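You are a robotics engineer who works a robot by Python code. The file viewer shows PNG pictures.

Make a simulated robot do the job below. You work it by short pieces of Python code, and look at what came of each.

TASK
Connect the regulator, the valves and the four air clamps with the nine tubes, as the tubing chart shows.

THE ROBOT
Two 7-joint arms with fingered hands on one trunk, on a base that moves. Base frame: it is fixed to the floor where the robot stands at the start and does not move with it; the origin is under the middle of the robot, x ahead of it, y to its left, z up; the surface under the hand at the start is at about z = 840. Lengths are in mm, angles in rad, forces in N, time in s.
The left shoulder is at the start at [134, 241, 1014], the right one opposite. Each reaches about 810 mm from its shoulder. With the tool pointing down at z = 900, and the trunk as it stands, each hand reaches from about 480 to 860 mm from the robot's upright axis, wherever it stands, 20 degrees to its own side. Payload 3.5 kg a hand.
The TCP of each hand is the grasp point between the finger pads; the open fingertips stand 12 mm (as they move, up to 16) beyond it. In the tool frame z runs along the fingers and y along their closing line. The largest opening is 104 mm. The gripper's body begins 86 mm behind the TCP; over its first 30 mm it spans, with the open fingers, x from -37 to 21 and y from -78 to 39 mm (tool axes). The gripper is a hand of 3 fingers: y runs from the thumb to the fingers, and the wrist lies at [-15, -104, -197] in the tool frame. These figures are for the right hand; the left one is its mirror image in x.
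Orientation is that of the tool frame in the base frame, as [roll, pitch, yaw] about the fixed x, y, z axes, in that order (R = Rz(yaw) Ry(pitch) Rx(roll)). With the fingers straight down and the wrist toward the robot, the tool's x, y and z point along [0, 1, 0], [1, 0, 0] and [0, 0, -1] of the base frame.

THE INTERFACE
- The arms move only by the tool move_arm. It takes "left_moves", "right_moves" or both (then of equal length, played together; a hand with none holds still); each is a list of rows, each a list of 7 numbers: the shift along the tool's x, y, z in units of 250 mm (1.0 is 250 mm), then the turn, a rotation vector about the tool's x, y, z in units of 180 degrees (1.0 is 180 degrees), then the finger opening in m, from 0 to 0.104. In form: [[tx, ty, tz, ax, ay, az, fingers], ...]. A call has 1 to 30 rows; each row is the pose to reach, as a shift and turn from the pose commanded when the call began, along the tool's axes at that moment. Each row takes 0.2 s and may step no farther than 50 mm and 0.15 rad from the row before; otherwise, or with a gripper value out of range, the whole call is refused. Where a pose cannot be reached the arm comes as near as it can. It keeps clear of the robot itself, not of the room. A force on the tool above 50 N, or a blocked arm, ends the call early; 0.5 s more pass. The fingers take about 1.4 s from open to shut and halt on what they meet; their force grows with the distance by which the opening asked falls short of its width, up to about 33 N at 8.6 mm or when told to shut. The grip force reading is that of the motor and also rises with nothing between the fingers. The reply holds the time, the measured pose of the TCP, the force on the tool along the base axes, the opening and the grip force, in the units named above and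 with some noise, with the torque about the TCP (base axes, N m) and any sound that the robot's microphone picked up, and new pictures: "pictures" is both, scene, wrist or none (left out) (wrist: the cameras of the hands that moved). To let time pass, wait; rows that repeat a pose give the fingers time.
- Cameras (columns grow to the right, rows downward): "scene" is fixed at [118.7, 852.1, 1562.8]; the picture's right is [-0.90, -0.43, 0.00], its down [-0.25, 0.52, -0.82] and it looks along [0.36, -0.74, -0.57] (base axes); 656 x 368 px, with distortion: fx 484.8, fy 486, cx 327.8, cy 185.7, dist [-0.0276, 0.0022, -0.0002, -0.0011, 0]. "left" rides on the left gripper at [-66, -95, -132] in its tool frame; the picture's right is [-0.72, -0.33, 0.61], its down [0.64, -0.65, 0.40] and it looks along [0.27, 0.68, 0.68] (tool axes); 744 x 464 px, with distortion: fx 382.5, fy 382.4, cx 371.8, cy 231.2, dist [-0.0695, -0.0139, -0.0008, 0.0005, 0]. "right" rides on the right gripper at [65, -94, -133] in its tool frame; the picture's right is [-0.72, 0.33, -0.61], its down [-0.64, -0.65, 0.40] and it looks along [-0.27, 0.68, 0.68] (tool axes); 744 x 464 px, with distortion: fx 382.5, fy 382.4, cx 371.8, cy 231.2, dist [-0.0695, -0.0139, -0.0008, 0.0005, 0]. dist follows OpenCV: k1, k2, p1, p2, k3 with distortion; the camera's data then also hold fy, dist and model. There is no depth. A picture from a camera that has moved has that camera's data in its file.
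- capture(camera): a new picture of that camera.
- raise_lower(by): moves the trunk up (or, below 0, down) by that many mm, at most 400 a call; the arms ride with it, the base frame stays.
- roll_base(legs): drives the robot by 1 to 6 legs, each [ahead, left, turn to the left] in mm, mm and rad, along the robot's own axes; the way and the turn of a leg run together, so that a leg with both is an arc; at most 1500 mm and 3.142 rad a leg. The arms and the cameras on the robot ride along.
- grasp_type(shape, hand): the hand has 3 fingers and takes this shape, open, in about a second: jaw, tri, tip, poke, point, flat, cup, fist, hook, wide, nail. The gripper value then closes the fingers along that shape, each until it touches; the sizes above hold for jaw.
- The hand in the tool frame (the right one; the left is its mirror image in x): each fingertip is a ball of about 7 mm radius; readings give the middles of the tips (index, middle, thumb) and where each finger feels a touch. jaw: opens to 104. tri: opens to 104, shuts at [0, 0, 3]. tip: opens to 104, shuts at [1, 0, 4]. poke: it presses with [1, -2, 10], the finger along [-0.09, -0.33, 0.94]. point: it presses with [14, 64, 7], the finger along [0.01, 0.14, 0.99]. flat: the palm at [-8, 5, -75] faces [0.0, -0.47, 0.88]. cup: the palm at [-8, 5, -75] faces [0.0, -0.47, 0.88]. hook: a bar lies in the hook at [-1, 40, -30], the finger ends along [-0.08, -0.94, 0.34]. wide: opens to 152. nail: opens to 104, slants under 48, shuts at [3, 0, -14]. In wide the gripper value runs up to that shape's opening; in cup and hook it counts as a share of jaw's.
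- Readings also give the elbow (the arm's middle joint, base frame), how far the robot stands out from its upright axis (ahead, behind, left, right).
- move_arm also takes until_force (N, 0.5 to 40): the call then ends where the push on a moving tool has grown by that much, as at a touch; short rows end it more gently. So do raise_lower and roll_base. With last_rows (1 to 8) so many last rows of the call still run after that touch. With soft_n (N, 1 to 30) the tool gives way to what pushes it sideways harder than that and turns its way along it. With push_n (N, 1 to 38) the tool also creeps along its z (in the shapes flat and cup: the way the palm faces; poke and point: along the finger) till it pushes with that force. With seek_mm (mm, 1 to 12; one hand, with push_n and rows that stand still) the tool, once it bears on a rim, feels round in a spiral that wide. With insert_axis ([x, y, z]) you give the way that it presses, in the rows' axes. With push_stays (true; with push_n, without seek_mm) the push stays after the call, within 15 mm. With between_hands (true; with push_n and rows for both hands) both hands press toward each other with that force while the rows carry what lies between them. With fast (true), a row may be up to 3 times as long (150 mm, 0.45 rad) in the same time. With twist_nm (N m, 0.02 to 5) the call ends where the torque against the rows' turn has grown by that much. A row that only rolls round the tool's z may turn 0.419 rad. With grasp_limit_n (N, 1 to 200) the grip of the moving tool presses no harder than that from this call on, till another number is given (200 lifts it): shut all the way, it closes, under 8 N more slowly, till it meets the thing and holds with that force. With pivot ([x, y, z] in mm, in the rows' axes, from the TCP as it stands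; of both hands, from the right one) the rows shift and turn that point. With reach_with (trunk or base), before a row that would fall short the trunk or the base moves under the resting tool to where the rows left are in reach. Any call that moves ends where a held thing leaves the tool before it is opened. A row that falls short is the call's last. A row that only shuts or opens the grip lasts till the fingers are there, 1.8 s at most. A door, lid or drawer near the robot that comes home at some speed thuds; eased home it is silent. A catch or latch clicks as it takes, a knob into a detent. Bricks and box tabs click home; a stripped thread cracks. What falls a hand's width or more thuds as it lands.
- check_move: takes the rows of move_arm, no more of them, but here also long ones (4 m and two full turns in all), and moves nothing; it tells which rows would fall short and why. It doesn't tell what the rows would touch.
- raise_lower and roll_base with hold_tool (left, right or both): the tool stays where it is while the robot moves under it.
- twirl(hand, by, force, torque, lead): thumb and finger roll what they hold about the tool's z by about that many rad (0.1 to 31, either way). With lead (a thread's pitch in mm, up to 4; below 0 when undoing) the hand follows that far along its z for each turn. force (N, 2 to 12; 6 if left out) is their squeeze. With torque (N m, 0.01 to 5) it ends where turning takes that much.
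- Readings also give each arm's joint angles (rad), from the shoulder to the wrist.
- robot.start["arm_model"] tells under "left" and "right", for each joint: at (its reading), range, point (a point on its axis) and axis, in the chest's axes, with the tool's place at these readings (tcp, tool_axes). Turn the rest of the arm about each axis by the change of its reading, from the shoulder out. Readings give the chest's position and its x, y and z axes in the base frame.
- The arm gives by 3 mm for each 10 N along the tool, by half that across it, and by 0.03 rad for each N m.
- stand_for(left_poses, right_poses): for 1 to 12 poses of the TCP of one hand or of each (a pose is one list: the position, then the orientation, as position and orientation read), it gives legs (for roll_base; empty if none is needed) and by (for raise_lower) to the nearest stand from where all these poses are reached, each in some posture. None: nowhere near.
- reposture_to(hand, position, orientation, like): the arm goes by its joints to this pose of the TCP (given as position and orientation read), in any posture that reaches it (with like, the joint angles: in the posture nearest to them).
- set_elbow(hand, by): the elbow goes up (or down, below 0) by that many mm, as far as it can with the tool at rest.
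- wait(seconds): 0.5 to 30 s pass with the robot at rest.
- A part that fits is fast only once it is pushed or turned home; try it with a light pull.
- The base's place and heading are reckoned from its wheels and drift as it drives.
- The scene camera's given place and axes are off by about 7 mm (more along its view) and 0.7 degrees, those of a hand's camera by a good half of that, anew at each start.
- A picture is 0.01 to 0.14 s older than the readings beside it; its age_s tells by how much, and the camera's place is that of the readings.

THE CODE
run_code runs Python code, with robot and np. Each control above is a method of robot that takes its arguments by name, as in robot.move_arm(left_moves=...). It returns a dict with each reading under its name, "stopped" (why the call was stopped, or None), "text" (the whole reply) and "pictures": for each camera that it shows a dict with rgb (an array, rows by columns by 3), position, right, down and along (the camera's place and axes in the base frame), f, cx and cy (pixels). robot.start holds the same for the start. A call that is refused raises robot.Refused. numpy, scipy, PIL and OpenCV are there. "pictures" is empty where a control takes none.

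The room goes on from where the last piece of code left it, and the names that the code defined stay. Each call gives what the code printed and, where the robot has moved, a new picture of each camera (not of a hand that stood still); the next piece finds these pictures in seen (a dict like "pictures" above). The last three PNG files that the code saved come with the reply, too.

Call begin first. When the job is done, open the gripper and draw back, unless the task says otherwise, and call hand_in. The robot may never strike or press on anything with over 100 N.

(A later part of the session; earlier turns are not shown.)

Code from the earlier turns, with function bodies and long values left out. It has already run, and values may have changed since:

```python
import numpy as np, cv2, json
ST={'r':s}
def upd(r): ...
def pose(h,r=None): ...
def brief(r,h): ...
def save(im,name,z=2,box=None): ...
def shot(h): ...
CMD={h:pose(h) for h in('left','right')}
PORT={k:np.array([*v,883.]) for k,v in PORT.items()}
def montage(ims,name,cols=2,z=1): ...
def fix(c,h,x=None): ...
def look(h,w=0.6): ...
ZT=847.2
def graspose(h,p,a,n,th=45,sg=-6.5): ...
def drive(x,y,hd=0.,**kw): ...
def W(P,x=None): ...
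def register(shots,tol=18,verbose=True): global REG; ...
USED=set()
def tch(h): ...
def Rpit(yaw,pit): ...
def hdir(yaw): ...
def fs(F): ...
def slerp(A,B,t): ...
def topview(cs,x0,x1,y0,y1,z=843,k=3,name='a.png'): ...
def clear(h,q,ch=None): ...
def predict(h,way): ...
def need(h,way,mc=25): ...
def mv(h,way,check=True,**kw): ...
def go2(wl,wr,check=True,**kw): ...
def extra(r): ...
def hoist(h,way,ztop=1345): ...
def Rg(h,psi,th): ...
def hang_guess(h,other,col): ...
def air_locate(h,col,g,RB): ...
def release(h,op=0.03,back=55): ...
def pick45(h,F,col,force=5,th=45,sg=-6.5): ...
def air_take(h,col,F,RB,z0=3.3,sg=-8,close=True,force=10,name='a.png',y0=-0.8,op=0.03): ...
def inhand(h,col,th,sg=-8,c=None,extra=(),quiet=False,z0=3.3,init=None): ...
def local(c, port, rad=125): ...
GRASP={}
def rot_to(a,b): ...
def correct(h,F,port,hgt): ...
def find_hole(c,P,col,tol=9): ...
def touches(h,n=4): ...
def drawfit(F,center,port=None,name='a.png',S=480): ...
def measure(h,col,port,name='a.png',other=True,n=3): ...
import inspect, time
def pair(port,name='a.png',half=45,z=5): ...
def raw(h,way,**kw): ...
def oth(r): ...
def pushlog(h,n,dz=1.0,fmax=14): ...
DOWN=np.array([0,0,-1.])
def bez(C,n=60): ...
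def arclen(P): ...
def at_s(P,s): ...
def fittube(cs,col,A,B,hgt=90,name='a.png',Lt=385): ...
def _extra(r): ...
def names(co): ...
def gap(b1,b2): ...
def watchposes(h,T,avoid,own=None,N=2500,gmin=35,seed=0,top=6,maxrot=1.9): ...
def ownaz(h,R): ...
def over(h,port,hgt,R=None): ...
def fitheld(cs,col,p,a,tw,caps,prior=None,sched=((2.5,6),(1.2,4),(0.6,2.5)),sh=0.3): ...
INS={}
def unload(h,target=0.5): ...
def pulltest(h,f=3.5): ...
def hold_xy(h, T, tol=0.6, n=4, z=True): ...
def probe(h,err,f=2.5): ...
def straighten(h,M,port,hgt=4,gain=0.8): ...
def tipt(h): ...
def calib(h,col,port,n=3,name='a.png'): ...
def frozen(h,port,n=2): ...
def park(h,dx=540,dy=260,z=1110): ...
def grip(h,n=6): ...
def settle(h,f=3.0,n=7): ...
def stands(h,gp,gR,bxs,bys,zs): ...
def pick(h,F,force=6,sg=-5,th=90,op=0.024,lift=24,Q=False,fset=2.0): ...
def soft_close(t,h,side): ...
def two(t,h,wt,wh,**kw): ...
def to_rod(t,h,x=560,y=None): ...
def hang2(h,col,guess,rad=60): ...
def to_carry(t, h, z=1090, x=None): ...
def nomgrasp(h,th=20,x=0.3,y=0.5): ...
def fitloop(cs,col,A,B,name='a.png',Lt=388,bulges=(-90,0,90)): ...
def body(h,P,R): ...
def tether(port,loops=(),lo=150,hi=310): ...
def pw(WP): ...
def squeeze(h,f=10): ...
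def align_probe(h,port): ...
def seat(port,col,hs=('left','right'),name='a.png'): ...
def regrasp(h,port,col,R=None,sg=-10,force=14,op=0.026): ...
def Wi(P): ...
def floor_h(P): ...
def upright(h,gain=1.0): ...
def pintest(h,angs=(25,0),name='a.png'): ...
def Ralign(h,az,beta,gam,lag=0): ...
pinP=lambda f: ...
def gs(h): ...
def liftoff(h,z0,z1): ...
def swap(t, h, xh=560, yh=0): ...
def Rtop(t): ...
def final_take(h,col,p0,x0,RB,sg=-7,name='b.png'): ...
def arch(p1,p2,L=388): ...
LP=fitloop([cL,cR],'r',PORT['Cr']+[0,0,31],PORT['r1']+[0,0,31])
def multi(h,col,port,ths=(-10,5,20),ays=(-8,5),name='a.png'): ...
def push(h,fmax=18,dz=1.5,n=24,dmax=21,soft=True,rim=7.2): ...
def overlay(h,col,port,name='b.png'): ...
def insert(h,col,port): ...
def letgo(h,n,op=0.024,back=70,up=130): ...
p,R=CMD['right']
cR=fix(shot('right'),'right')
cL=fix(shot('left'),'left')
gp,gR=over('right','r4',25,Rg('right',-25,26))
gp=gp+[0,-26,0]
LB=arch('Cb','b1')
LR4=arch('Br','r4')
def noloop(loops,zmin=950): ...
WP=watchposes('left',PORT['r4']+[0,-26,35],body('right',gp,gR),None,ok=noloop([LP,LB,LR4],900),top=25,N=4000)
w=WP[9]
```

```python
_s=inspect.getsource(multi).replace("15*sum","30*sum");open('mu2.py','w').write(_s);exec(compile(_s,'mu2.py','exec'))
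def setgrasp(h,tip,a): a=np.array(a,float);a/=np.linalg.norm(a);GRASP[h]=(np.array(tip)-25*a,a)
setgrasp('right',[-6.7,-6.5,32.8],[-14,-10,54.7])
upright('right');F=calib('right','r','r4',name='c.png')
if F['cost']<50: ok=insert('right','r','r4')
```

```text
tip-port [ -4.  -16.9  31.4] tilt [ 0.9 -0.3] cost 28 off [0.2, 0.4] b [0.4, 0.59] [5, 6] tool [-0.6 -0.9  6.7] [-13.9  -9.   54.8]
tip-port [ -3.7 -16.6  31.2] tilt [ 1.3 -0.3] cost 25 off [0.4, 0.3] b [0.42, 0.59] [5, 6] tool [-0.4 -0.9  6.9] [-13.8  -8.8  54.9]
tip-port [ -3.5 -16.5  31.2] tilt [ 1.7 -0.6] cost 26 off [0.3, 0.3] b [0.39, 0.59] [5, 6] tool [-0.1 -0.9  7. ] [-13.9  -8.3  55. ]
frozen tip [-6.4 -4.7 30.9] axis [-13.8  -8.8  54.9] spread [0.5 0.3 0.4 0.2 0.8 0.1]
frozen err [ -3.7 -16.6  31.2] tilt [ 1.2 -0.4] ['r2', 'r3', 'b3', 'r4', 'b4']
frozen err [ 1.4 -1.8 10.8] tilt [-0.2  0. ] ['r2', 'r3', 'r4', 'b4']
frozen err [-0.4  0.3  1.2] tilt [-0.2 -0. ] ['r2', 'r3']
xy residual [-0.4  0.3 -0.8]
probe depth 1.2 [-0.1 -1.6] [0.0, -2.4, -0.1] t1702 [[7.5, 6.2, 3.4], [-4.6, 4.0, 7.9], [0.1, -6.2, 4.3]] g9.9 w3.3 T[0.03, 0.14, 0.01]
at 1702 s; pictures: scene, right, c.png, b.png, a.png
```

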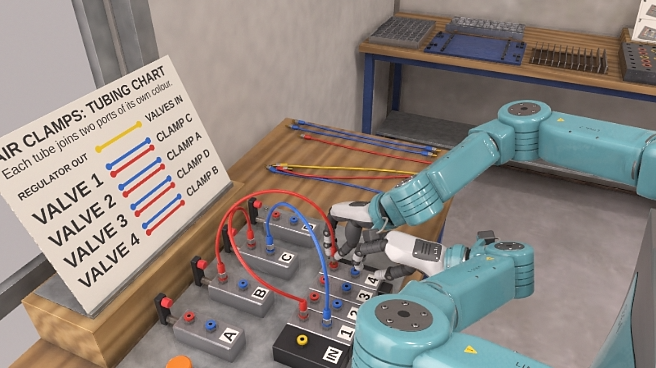

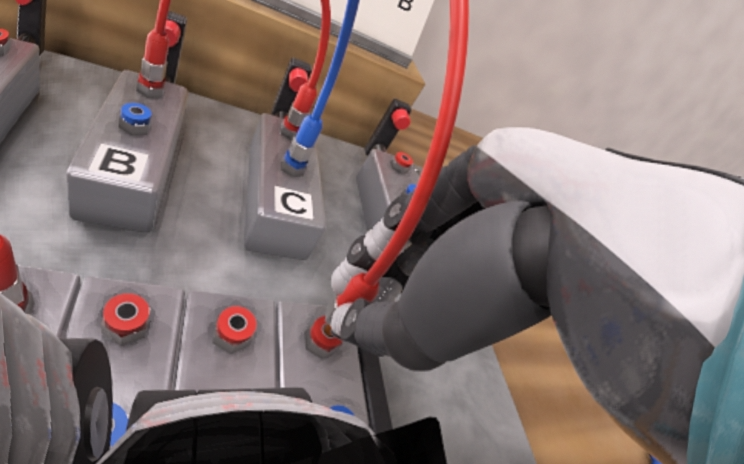

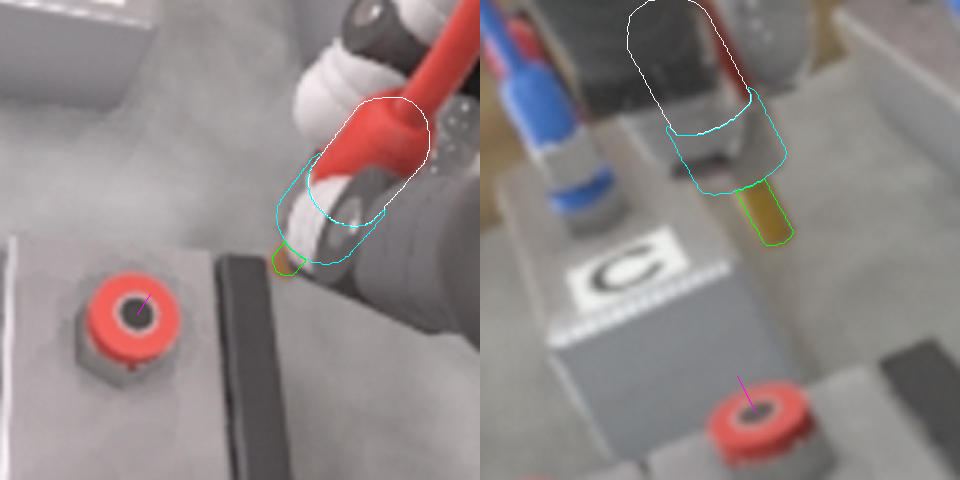

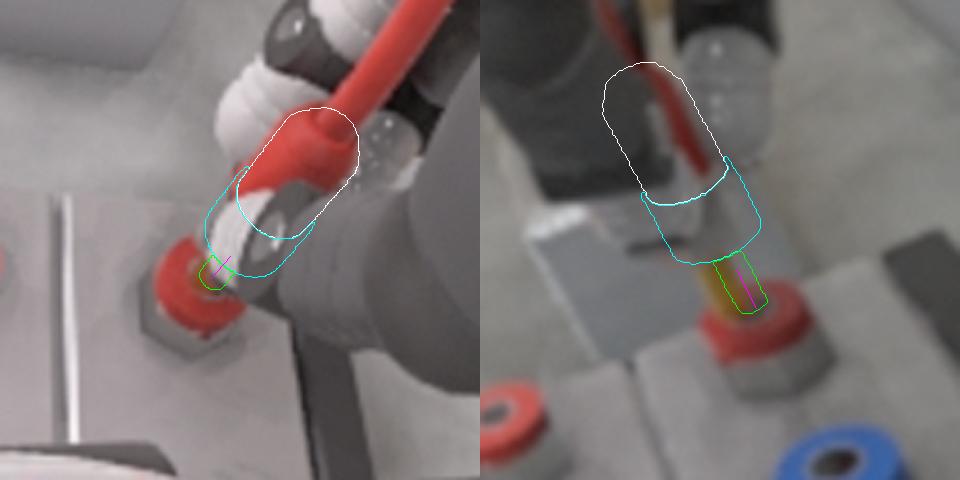

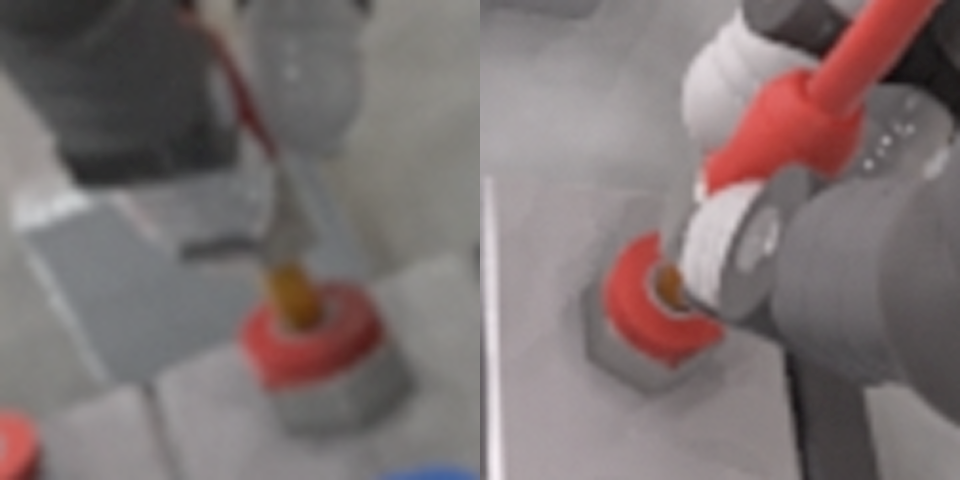

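```python
print(gap(body('left',*pose('left')),body('right',*pose('right'))),ST['r']['left_contact_force'])
p,R=CMD['left'];mv('left',(p+[-45,30,-5],R),step=10);r=upd(robot.wait(seconds=1));print(r['right_mean force'],r['left_mean force'],gap(body('left',*pose('left')),body('right',*pose('right'))))
p,R=CMD['right'];r=mv('right',(p+[0,0,-9],R),step=1.0,until_force=2.5);d=INS['Z0']-pose('right')[0][2];print(d,r['right_contact_force'])
if d>3.2:
    ok=push('right')
    if ok: ok=pulltest('right')
pair('r4',half=30)
```

```text
-20.085916610134134 [-0.6, 0.7, -0.8]
[-0.6, -1.28, 1.34] [0.1, 0.05, 0.02] 25.397683009204485
0.9048334386669694 [-1.0, -0.7, 0.7]
at 1706 s; pictures: scene, left, a.png
```

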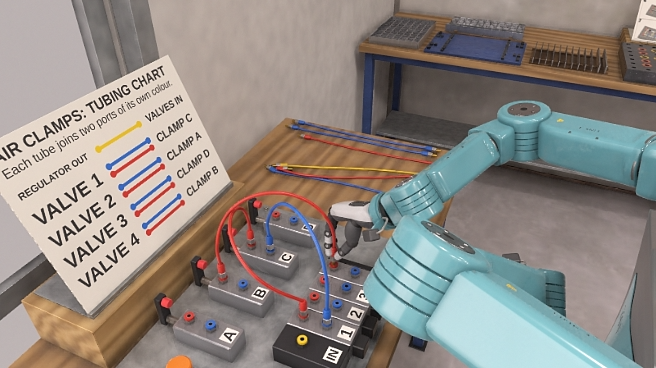

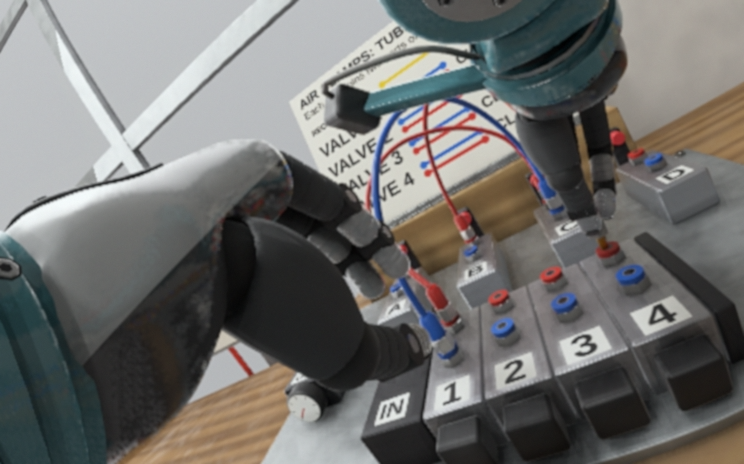

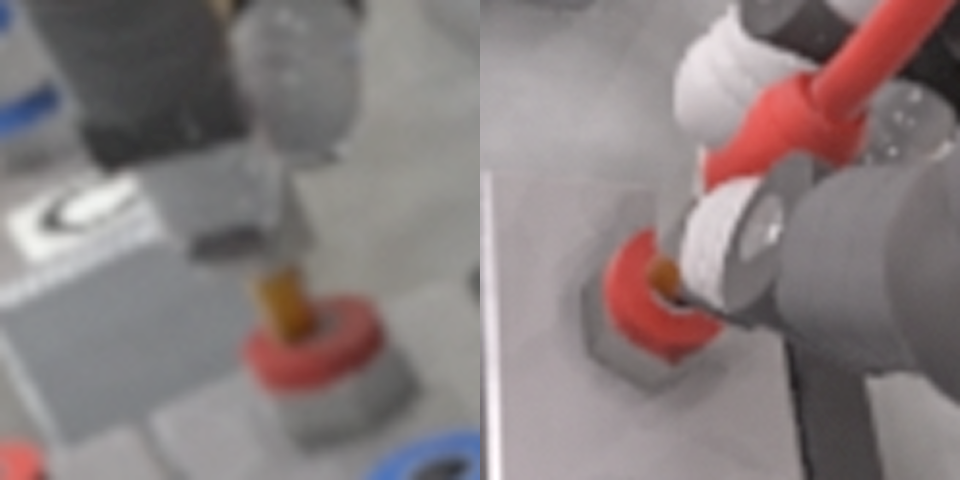

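```python
def retry(h,port,dx,dy):
    P=pose(h)[0];T=np.array([P[0]+dx,P[1]+dy,INS['Z0']+1.0]);p,R=CMD[h];raw(h,[(p+[0,0,T[2]-P[2]],R),(p+T-P,R),(p+T-P,R)]);print(hold_xy(h,T,0.6,3))
    p,R=CMD[h];r=mv(h,(p+[0,0,-11],R),step=1.0,until_force=3);d=INS['Z0']-pose(h)[0][2];print('depth %.1f'%d,r[h+'_contact_force']);ok=False
    if d>3.2:
        ok=push(h)
        if ok: ok=pulltest(h)
    pair(port,half=30);return ok
ok=retry('right','r4',-0.8,-2.3)
```

```text
[1.3 0.5 0.9]
depth -0.5 [-0.4, -1.3, 1.6]
at 1711 s; pictures: scene, a.png
```

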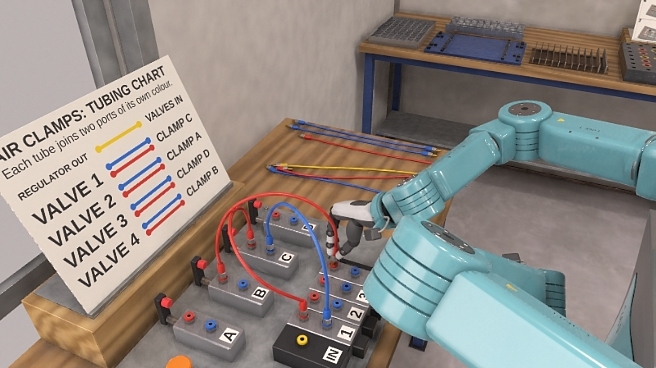

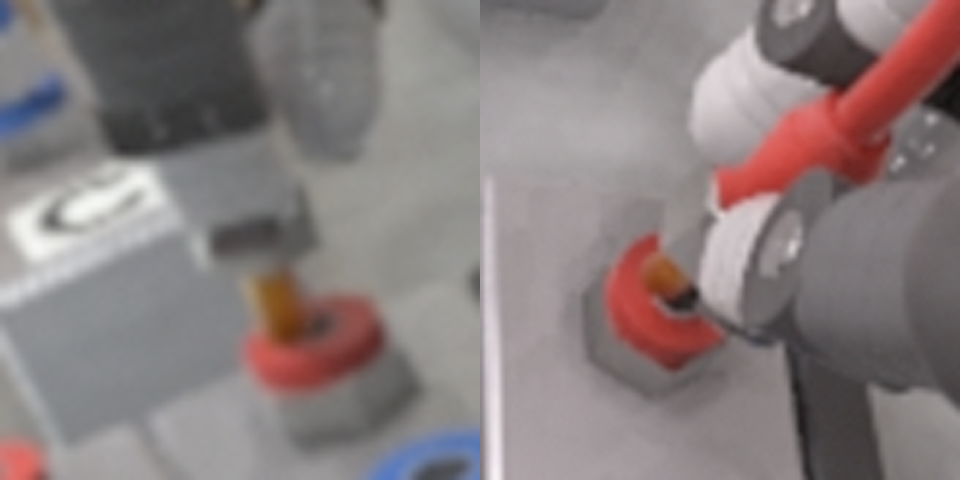

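```python
p,R=CMD['right'];mv('right',[(p+[0,0,12],R),(p+[0,-22,24],R)],step=5);upd(robot.wait(seconds=2));print(tch('right'))
F=multi('right','r','r4',ths=(-5,12),ays=(-10,0),name='b.png');upright('right');F=calib('right','r','r4');print(tch('right'),gap(body('left',*pose('left')),body('right',*pose('right'))))
```

```text
t1715 [[7.9, 2.2, 1.1], [-4.6, 1.9, 7.0], [-0.4, -7.2, 4.5]] g7.0 w0.1 T[-0.01, 0.04, -0.04]
-5 -10 cost 21 [ 3.1 -2.1 35.9] [ 1.7 -1.3 57.3] [0.47, 0.57]
-5 0 cost 21 [ 3.1 -2.2 35.7] [ 1.8 -1.5 57.3] [0.47, 0.57]
12 -10 cost 22 [ 3.1 -2.1 35.7] [ 1.9 -1.3 57.3] [0.47, 0.57]
12 0 cost 21 [ 3.1 -2.3 35.7] [ 1.8 -1.6 57.3] [0.47, 0.57]
tip-port [  4.9 -15.9  23.2] tilt [ 2.1 -1.8] cost 21 off [1.0, 0.4] b [0.47, 0.6] [6, 6] tool [ 2.2 -1.4  8. ] [ 0.7  1.  57.3]
tip-port [  5.1 -15.9  23.3] tilt [ 2.5 -2.3] cost 23 off [1.0, 0.4] b [0.48, 0.59] [6, 6] tool [ 2.2 -1.5  7.9] [ 0.4  1.6 57.3]
tip-port [  5.  -15.9  23.4] tilt [ 2.4 -2. ] cost 22 off [0.9, 0.4] b [0.46, 0.6] [6, 6] tool [ 2.1 -1.5  7.8] [ 0.6  1.4 57.3]
frozen tip [ 2.4 -0.9 32.9] axis [ 0.6  1.4 57.3] spread [0.1 0.2 0.2 0.3 0.6 0. ]
t1722 [[7.8, 2.9, 0.4], [-4.7, 1.8, 6.9], [-0.3, -7.2, 4.2]] g6.4 w0.1 T[0.03, -0.01, 0.03] 65.00398785917702
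at 1722 s; pictures: scene, right, b.png, a.png
```

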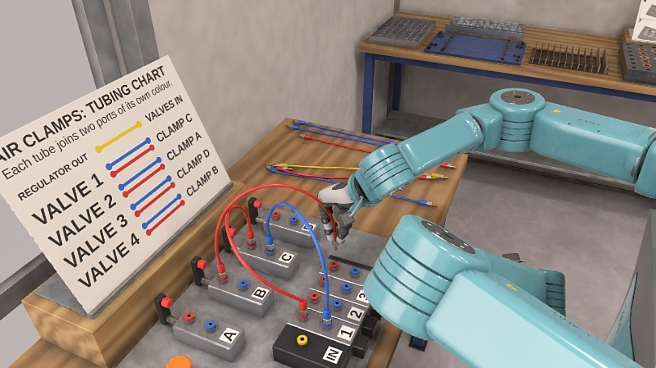

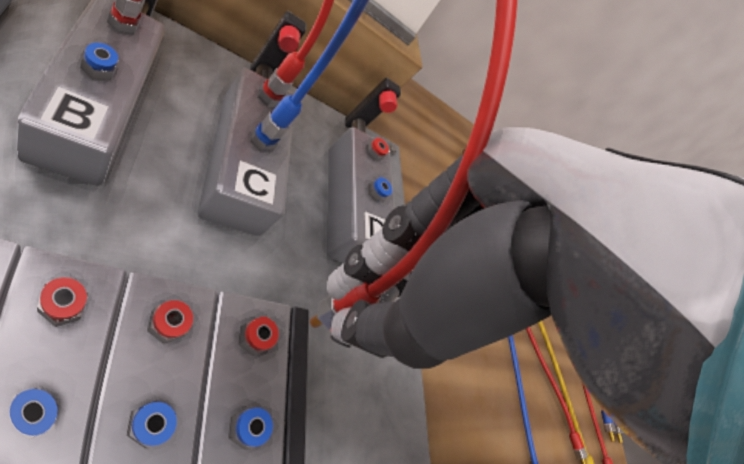

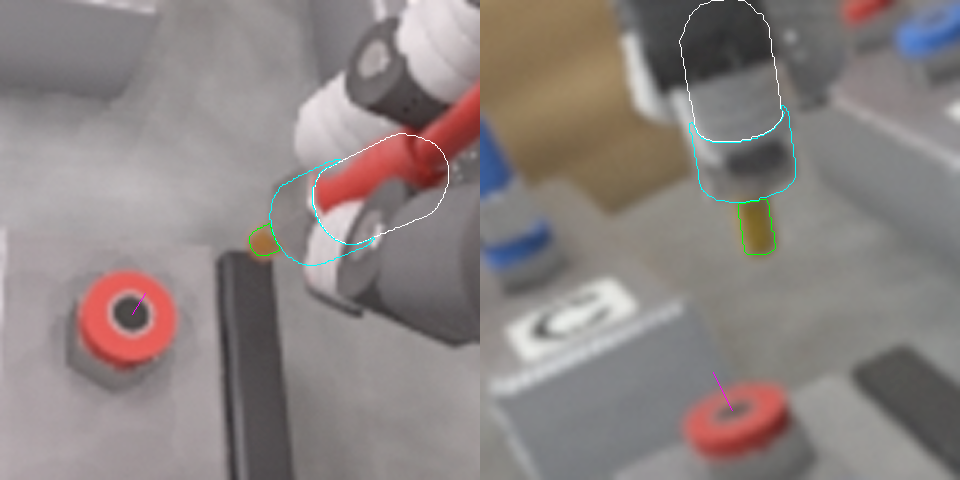

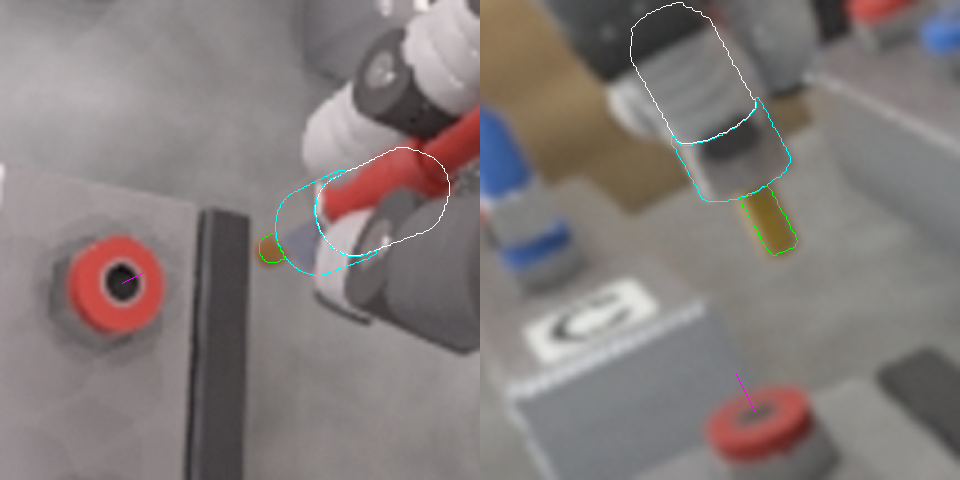

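```python
ok=insert('right','r','r4')
```

```text
frozen err [  5.  -15.9  23.3] tilt [ 2.4 -2. ] ['r2', 'b2', 'r3', 'b3', 'r4', 'b4']
frozen err [2.5 0.1 9.6] tilt [ 0.1 -0.3] ['r2', 'b2', 'r3', 'b3', 'r4', 'b4']
frozen err [-1.6 -1.7  2.9] tilt [ 0.1 -0.3] ['r2', 'b2', 'r3', 'b3', 'b4']
xy residual [-0.4 -1.6 -1. ]
probe depth 0.4 [-0.8  0.5] [0.1, 0.5, 0.9] t1734 [[8.8, 3.0, 4.5], [-5.3, 3.4, 6.3], [-1.1, -5.5, 3.9]] g8.7 w0.1 T[-0.02, -0.02, 0.04]
at 1734 s; pictures: scene, right, b.png, a.png
```

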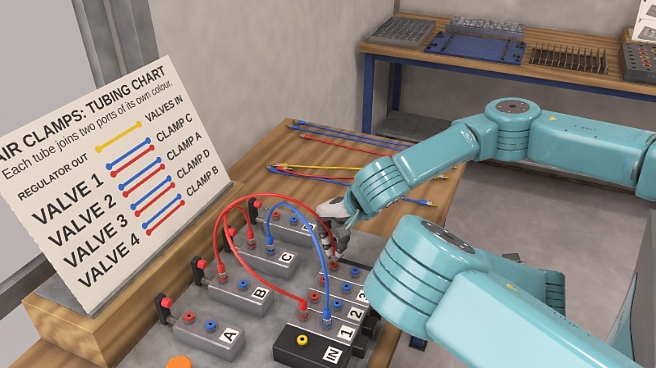

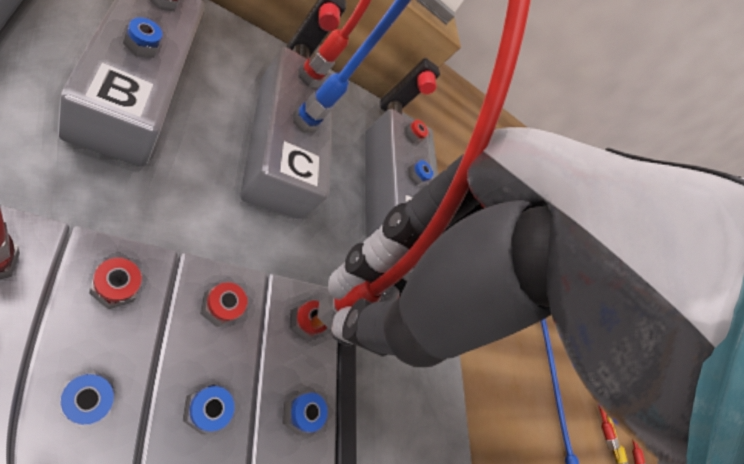

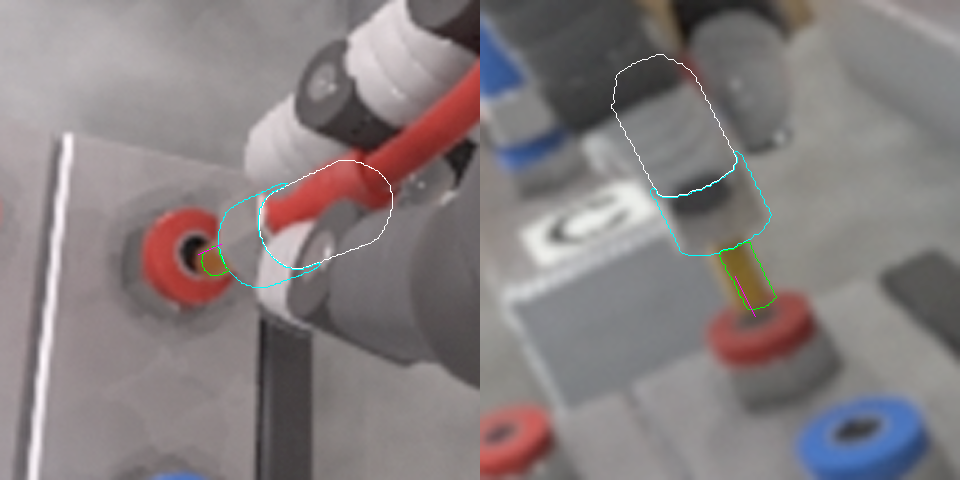

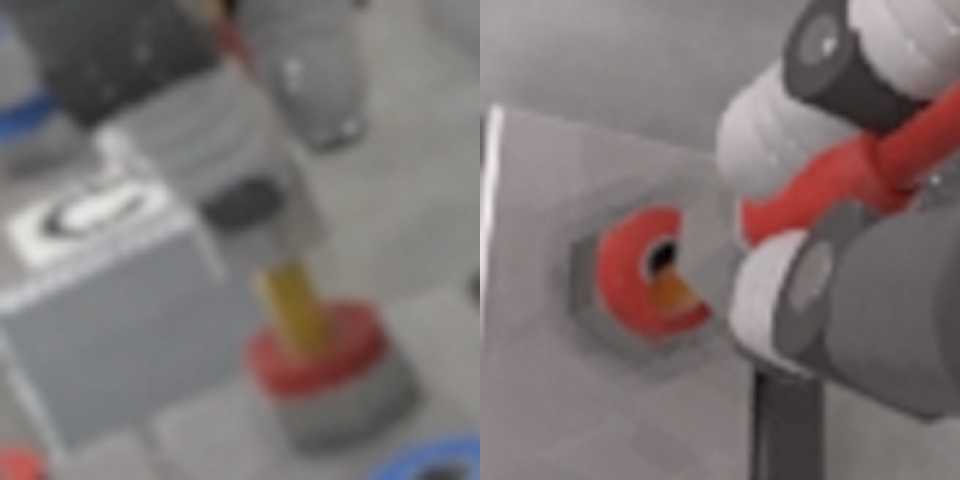

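```python
def center(h,col,port,tol=1.1,n=6,hgt=4.0,maxcost=70):
    M=measure(h,col,port,'b.png',n=2)
    for i in range(n):
        if M['cost']>maxcost: print('poor fit');return None
        e=M['err'];tl=np.linalg.norm(M['a'][:2])*57.3
        if i>0 and np.linalg.norm(e[:2])<tol and tl<5 and e[2]<hgt+3: return M
        p,R=CMD[h];t=tipt(h);Q=np.eye(3)
        if tl>3.5: a=DOWN+(M['a']-DOWN)*0.8;Q=rot_to(a/np.linalg.norm(a),DOWN)
        q=p+R@t-Q@R@t-e*[.9,.9,1]+[0,0,hgt];way=[(p+[0,0,hgt+5-e[2]],R)] if e[2]<hgt+4 else []
        mv(h,way+[(q+[0,0,5],Q@R),(q+[0,0,5],Q@R)],step=4,astep=0.05);mv(h,(q,Q@R),step=1.25);upd(robot.wait(seconds=.5))
        M=measure(h,col,port,'b.png',n=2)
    return M if np.linalg.norm(M['err'][:2])<1.8 else None
def insert(h,col,port,**kw):
    M=center(h,col,port,**kw)
    if M is None: print('not centred');return False
    P=pose(h)[0];INS['Z0']=P[2]-M['err'][2];p,R=CMD[h]
    r=mv(h,(p+[0,0,-M['err'][2]-10],R),step=1.0,until_force=2.5);d=INS['Z0']-pose(h)[0][2];print('depth %.1f'%d,(pose(h)[0]-P)[:2],r[h+'_contact_force']);ok=False
    if d>3.0:
        ok=push(h)
        if ok: ok=pulltest(h)
    pair(port,half=30);return ok
p,R=CMD['right'];mv('right',[(p+[0,0,12],R)],step=4);upd(robot.wait(seconds=1))
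ok=insert('right','r','r4')
```

```text
tip-port [-0.  -0.3 10.7] tilt [0.9 3.6] cost 22 off [1.0, 0.3] b [0.45, 0.59] [5, 6] tool [ 1.9 -1.8  9.5] [ 4.6  0.6 57.1]
tip-port [0.1 1.6 2.2] tilt [-0.7  1.6] cost 21 off [1.0, 0.2] b [0.43, 0.58] [5, 6] tool [ 1.5 -2.  11.1] [ 4.6 -0.2 57.1]
tip-port [-0.2  1.   4.1] tilt [-0.4  0.8] cost 33 off [1.7, 0.3] b [0.45, 0.58] [5, 6] tool [ 1.2 -2.3 11.4] [ 3.9  0.5 57.2]
depth 1.9 [-1.3 -2.1] [0.0, 0.1, 0.7]
at 1747 s; pictures: scene, b.png, a.png
```

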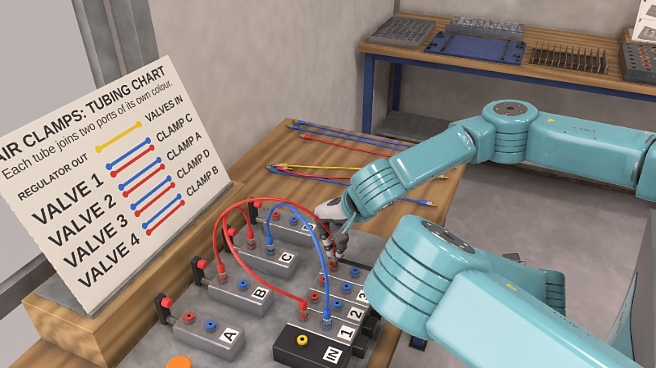

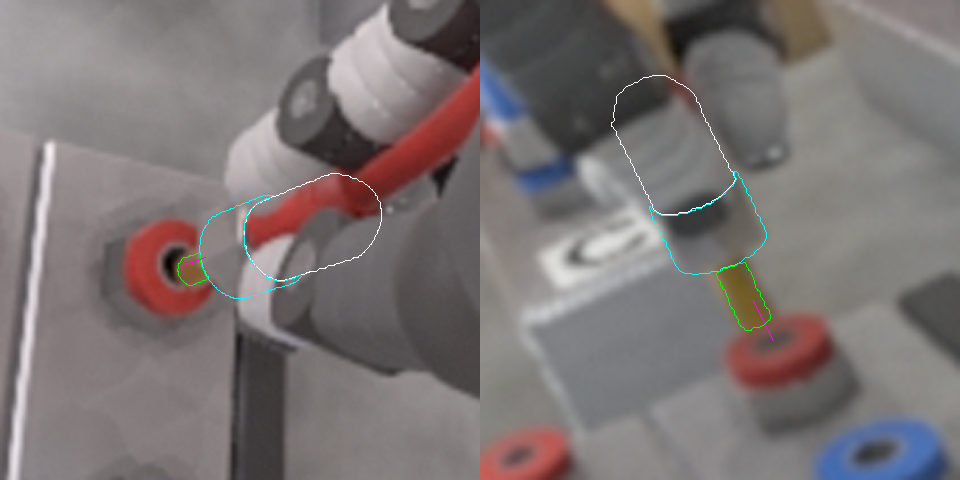

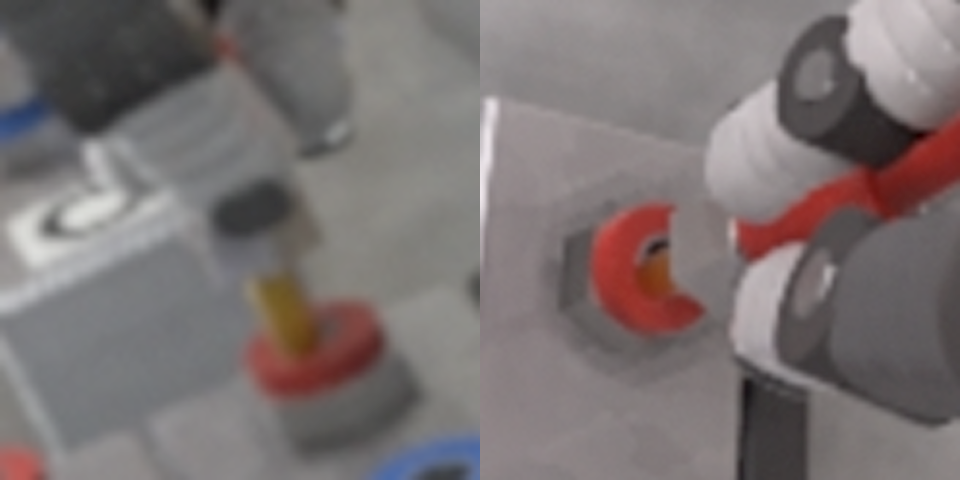

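```python
def rays_tip(F):
    A=np.zeros((3,3));b=np.zeros(3);t0=F['p']+25*F['a']
    for v,o in zip(F['vs'],F['off']):
        t=t0+o;d=t-v.o;w=(200/np.linalg.norm(d))**2*(1 if v.bfrac>0.15 else 0.15);d/=np.linalg.norm(d);Pm=(np.eye(3)-np.outer(d,d))*w;A+=Pm;b+=Pm@t
    A+=np.eye(3)*0.02;b+=t0*0.02
    return np.linalg.solve(A,b)
_s=inspect.getsource(measure).replace("F['tip']=F['p']+25*F['a'];","F['tip']=rays_tip(F);");open('me2.py','w').write(_s);exec(compile(_s,'me2.py','exec'))
p,R=CMD['right'];mv('right',[(p+[0,0,11],R)],step=4);upd(robot.wait(seconds=1))
ok=insert('right','r','r4')
```

```text
tip-port [-2.5  2.8  9.6] tilt [-3.9  6.2] cost 25 off [0.8, 0.6] b [0.49, 0.58] [5, 6] tool [ 3.  -1.9  9.6] [ 7.5 -4.9 56.6]
tip-port [ 4.  -0.8  4.1] tilt [ 5.8 -4. ] cost 36 off [1.1, 0.4] b [0.35, 0.58] [6, 6] tool [ 2.2 -1.3 11.4] [ 5.6  2.7 57. ]
tip-port [-3.4  0.8  3.5] tilt [-4.6  2.4] cost 20 off [0.6, 0.5] b [0.49, 0.58] [5, 6] tool [ 2.6 -1.8  9.1] [ 6.  -3.9 56.9]
tip-port [-0.9 -0.   5.9] tilt [ 0.1 -1.5] cost 28 off [0.8, 0.6] b [0.39, 0.59] [6, 6] tool [ 2.1 -1.8  8.7] [ 4.9 -2.  57.1]
depth 3.4 [-0.7  0.8] [-2.1, 1.3, -0.8]
d3.4 F1.5  | d3.5 F1.4  | d2.9 F4.2  | d4.3 F5.7  | d7.2 F4.1  | d6.8 F5.2  | d7.9 F7.9  | d7.4 F11.3  | d7.8 F13.2  | d8.3 F15.2  | d10.6 F14.7  | d10.9 F16.5  | d16.0 F12.9 ['heard: snap'] | t1773 [[8.2, 3.7, 4.7], [-5.4, 2.7, -0.8], [-0.8, -4.6, 3.0]] g9.5 w0.1 T[0.07, -0.06, 0.03]
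pull [-2.91, -0.65, -4.39] rise 0.3 True
at 1781 s; pictures: scene, right, b.png, a.png
```

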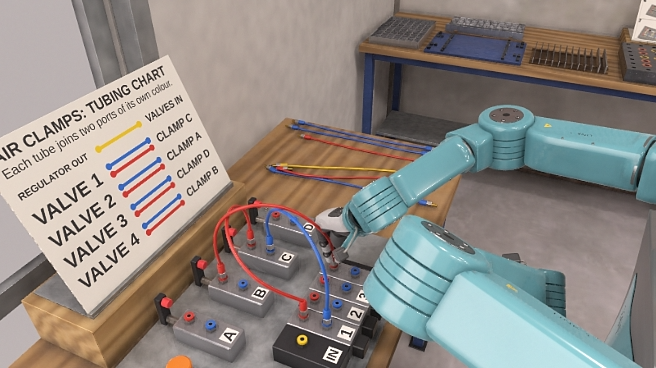

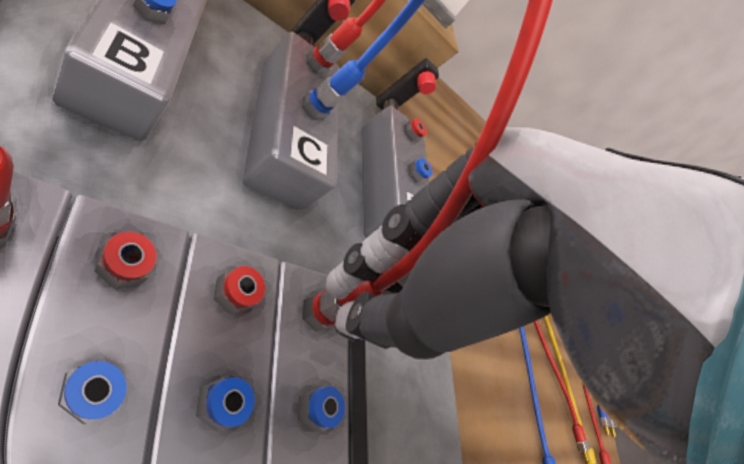

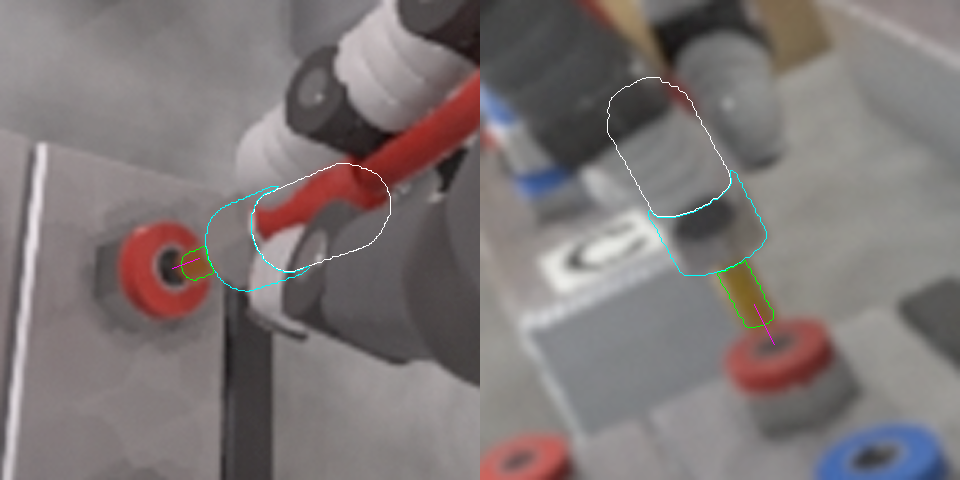

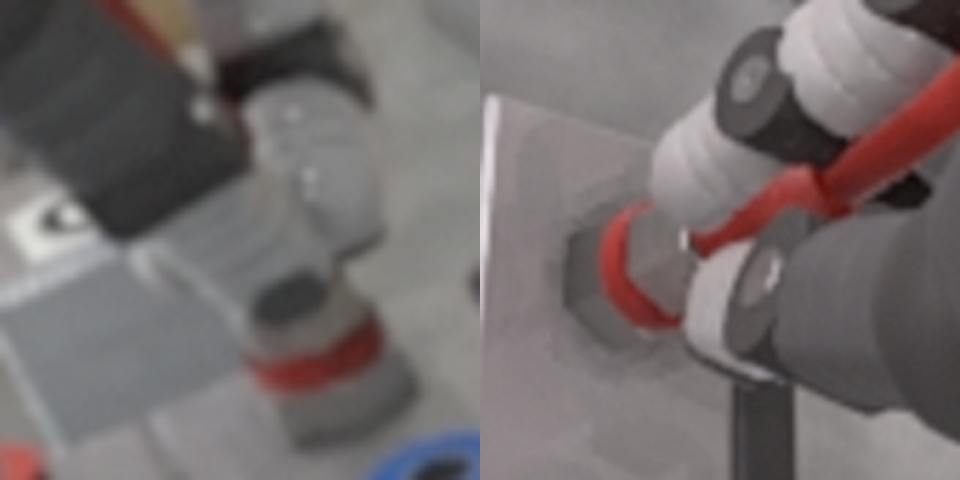

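```python
USED.add('r4')
_s=inspect.getsource(center).replace("*0.8;Q","*0.55;Q").replace("if tl>3.5","if tl>4").replace("tl<5 ","tl<6 ");open('ce2.py','w').write(_s);exec(compile(_s,'ce2.py','exec'))
p,R=CMD['left'];mv('left',[(p+[-10,60,60],R),(np.array([300,600,1160.]),Rpit(0,10))],step=25)
letgo('right',(-0.42,-0.9));park('right',560,260,1150)
upd(robot.wait(seconds=1));save(shot('scene'),'a.png',2)
```

```text
t1790 right p[ 345.4  166.7 1052.2] F[ 0.9  0.1 -0.3] w26.1 g0.2 stop:None []
at 1792 s; pictures: scene, right, left, a.png
```

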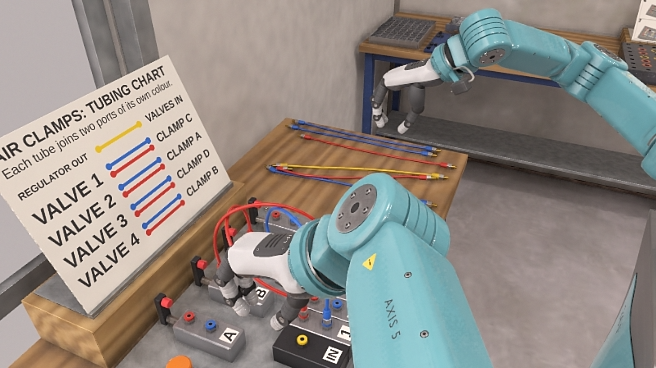

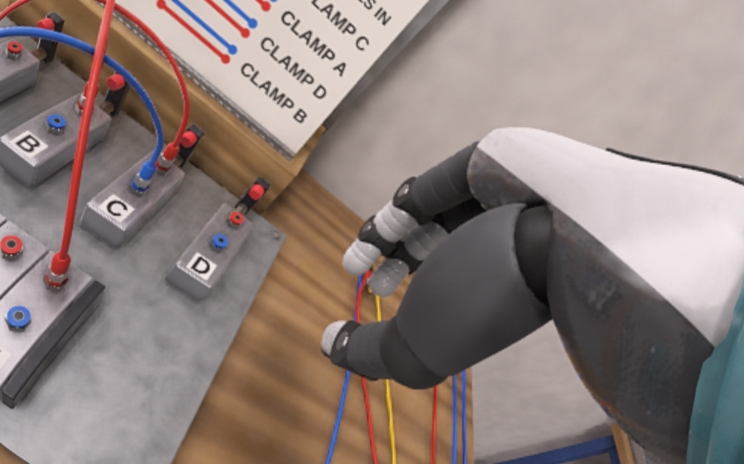

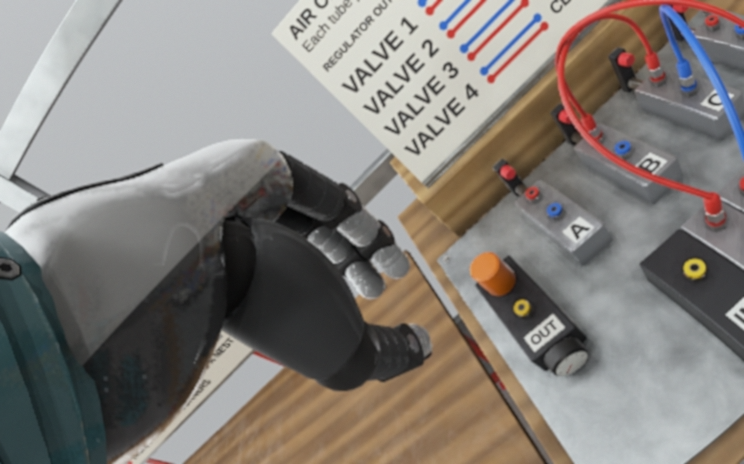

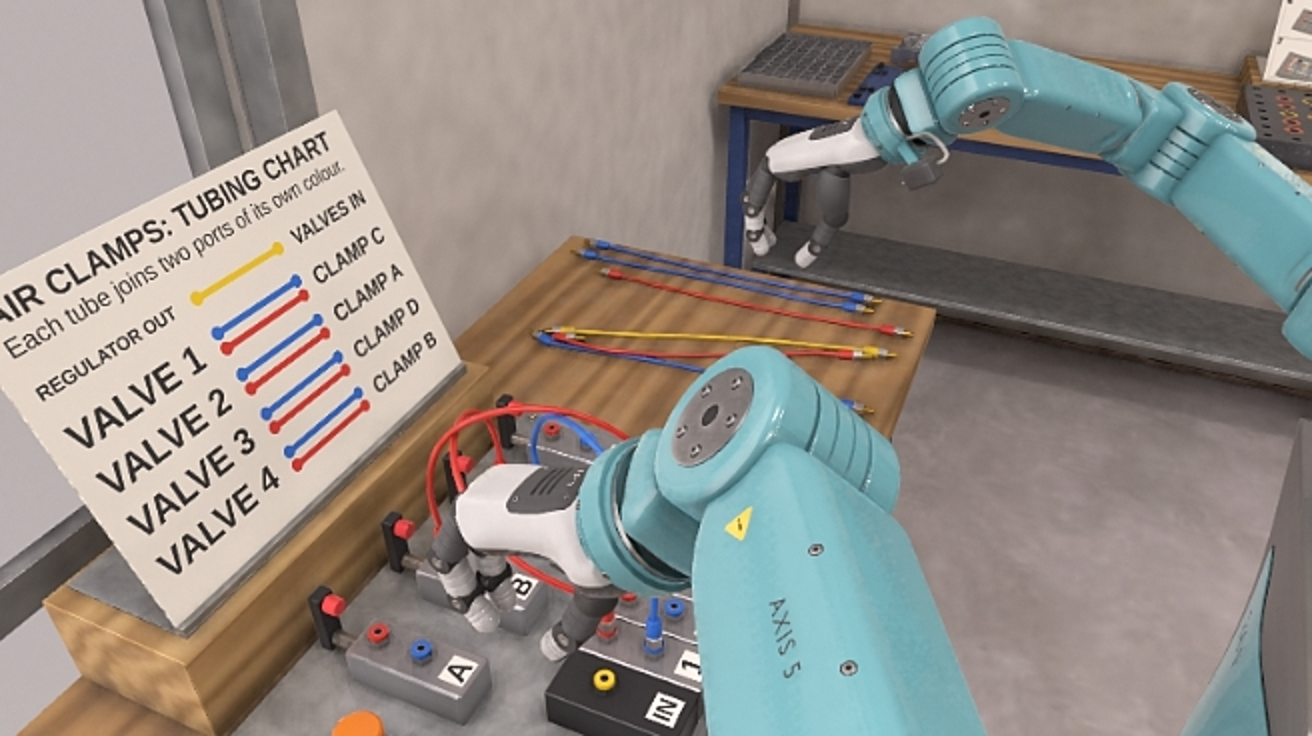

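```python
park('left',520,260,1190)
drive(-170,90)
p0=W([340,-232,ZT]);print(p0);gp,gR=graspose('right',p0,hdir(-155),DOWN,90,-5)
mv('right',(gp+[20,10,130],Rpit(-75,0),0.03));c=fix(look('right'),'right');topview([c],260,560,-330,-50,z=845,k=3,name='a.png')
```

```text
base [-173.6, 86.4, 0.001] None []
[ 350.  -201.1  847.7]
at 1799 s; pictures: scene, right, left, a.png
```

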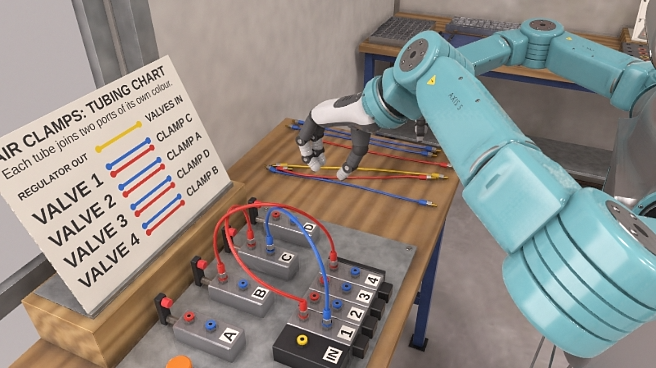

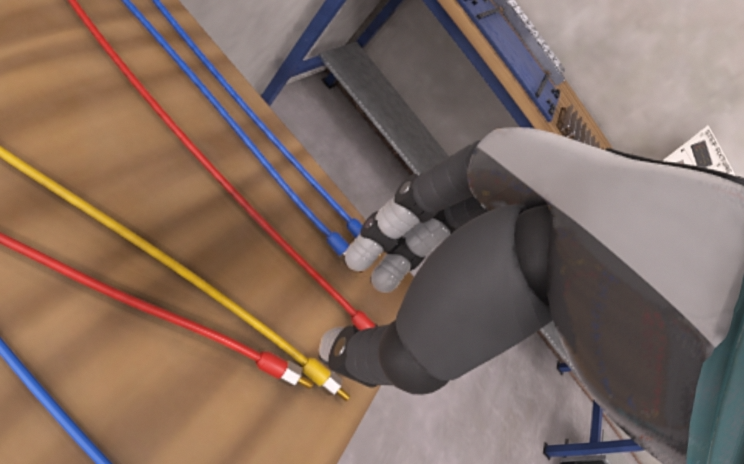

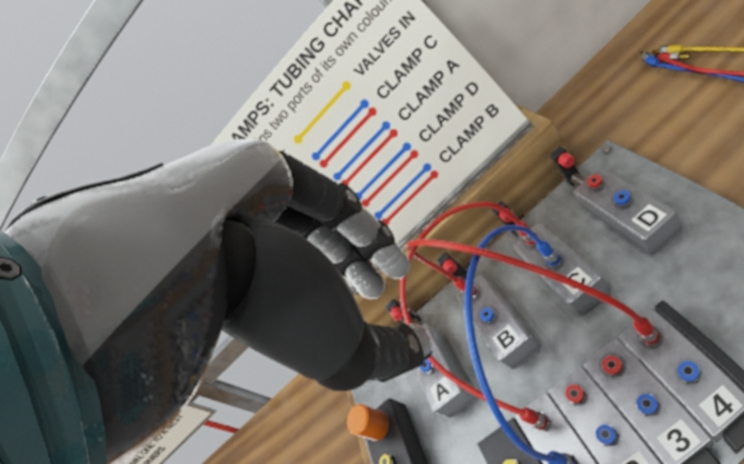

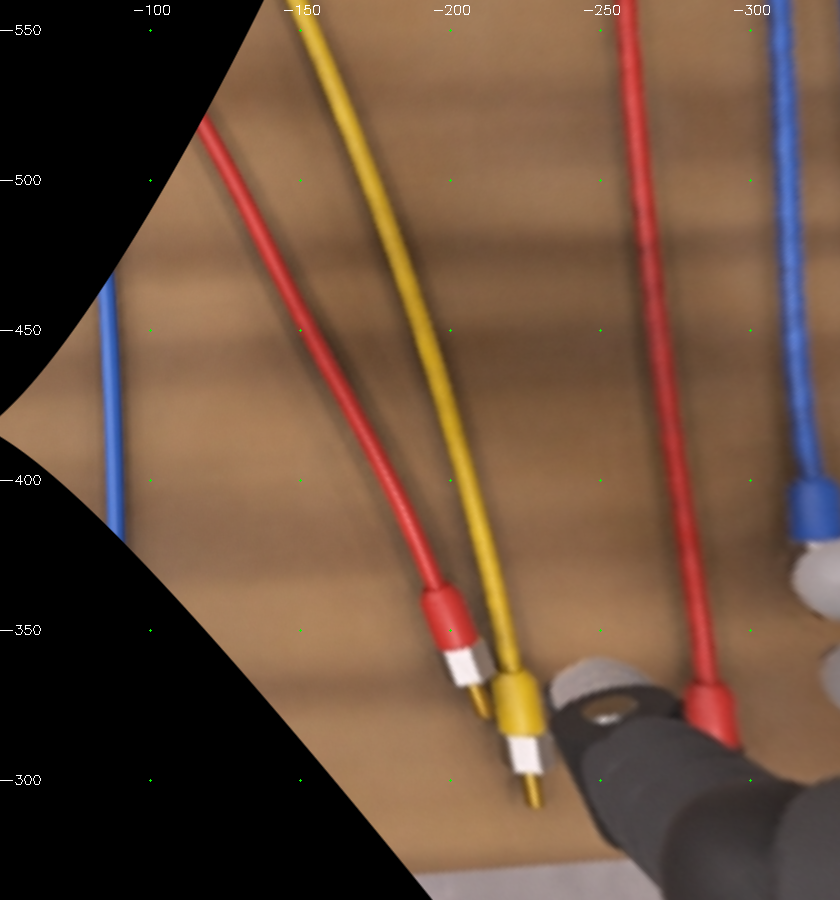

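```python
Rs=Rpit(-78,0);th=Rs@np.array([0,-23,0]);P=np.array([408,-187,0])-th
mv('right',[(np.r_[P[:2],900],Rs,0.03),(np.r_[P[:2],872],Rs)]);hold_xy('right',np.r_[P[:2],872],1,2);p,R=CMD['right']
r=mv('right',(p+[0,0,-17],R),step=2,until_force=2.5);print(brief(r,'right'));c1=shot('right');p,R=CMD['right']
for k,op in enumerate((0.05,0.07,0.09)): mv('right',[(p+[-2*(k+1),7*(k+1),0],R,op)]*2)
c2=shot('right');p,R=CMD['right'];mv('right',[(p+[0,-8,0],R),(p+[0,-8,50],R)],step=15)
mv('right',(np.array([345,-190,970.]),Rpit(-75,0),0.03));c=fix(look('right'),'right');topview([c],260,560,-330,-50,z=845,k=3,name='a.png');montage([c1,c2],'b.png',2)
```

```text
t1804 right p[ 413.2 -213.   855.7] F[ 0.6  0.6 -0.2] w30.8 g0.0 stop:None
at 1810 s; pictures: scene, right, a.png, b.png
```

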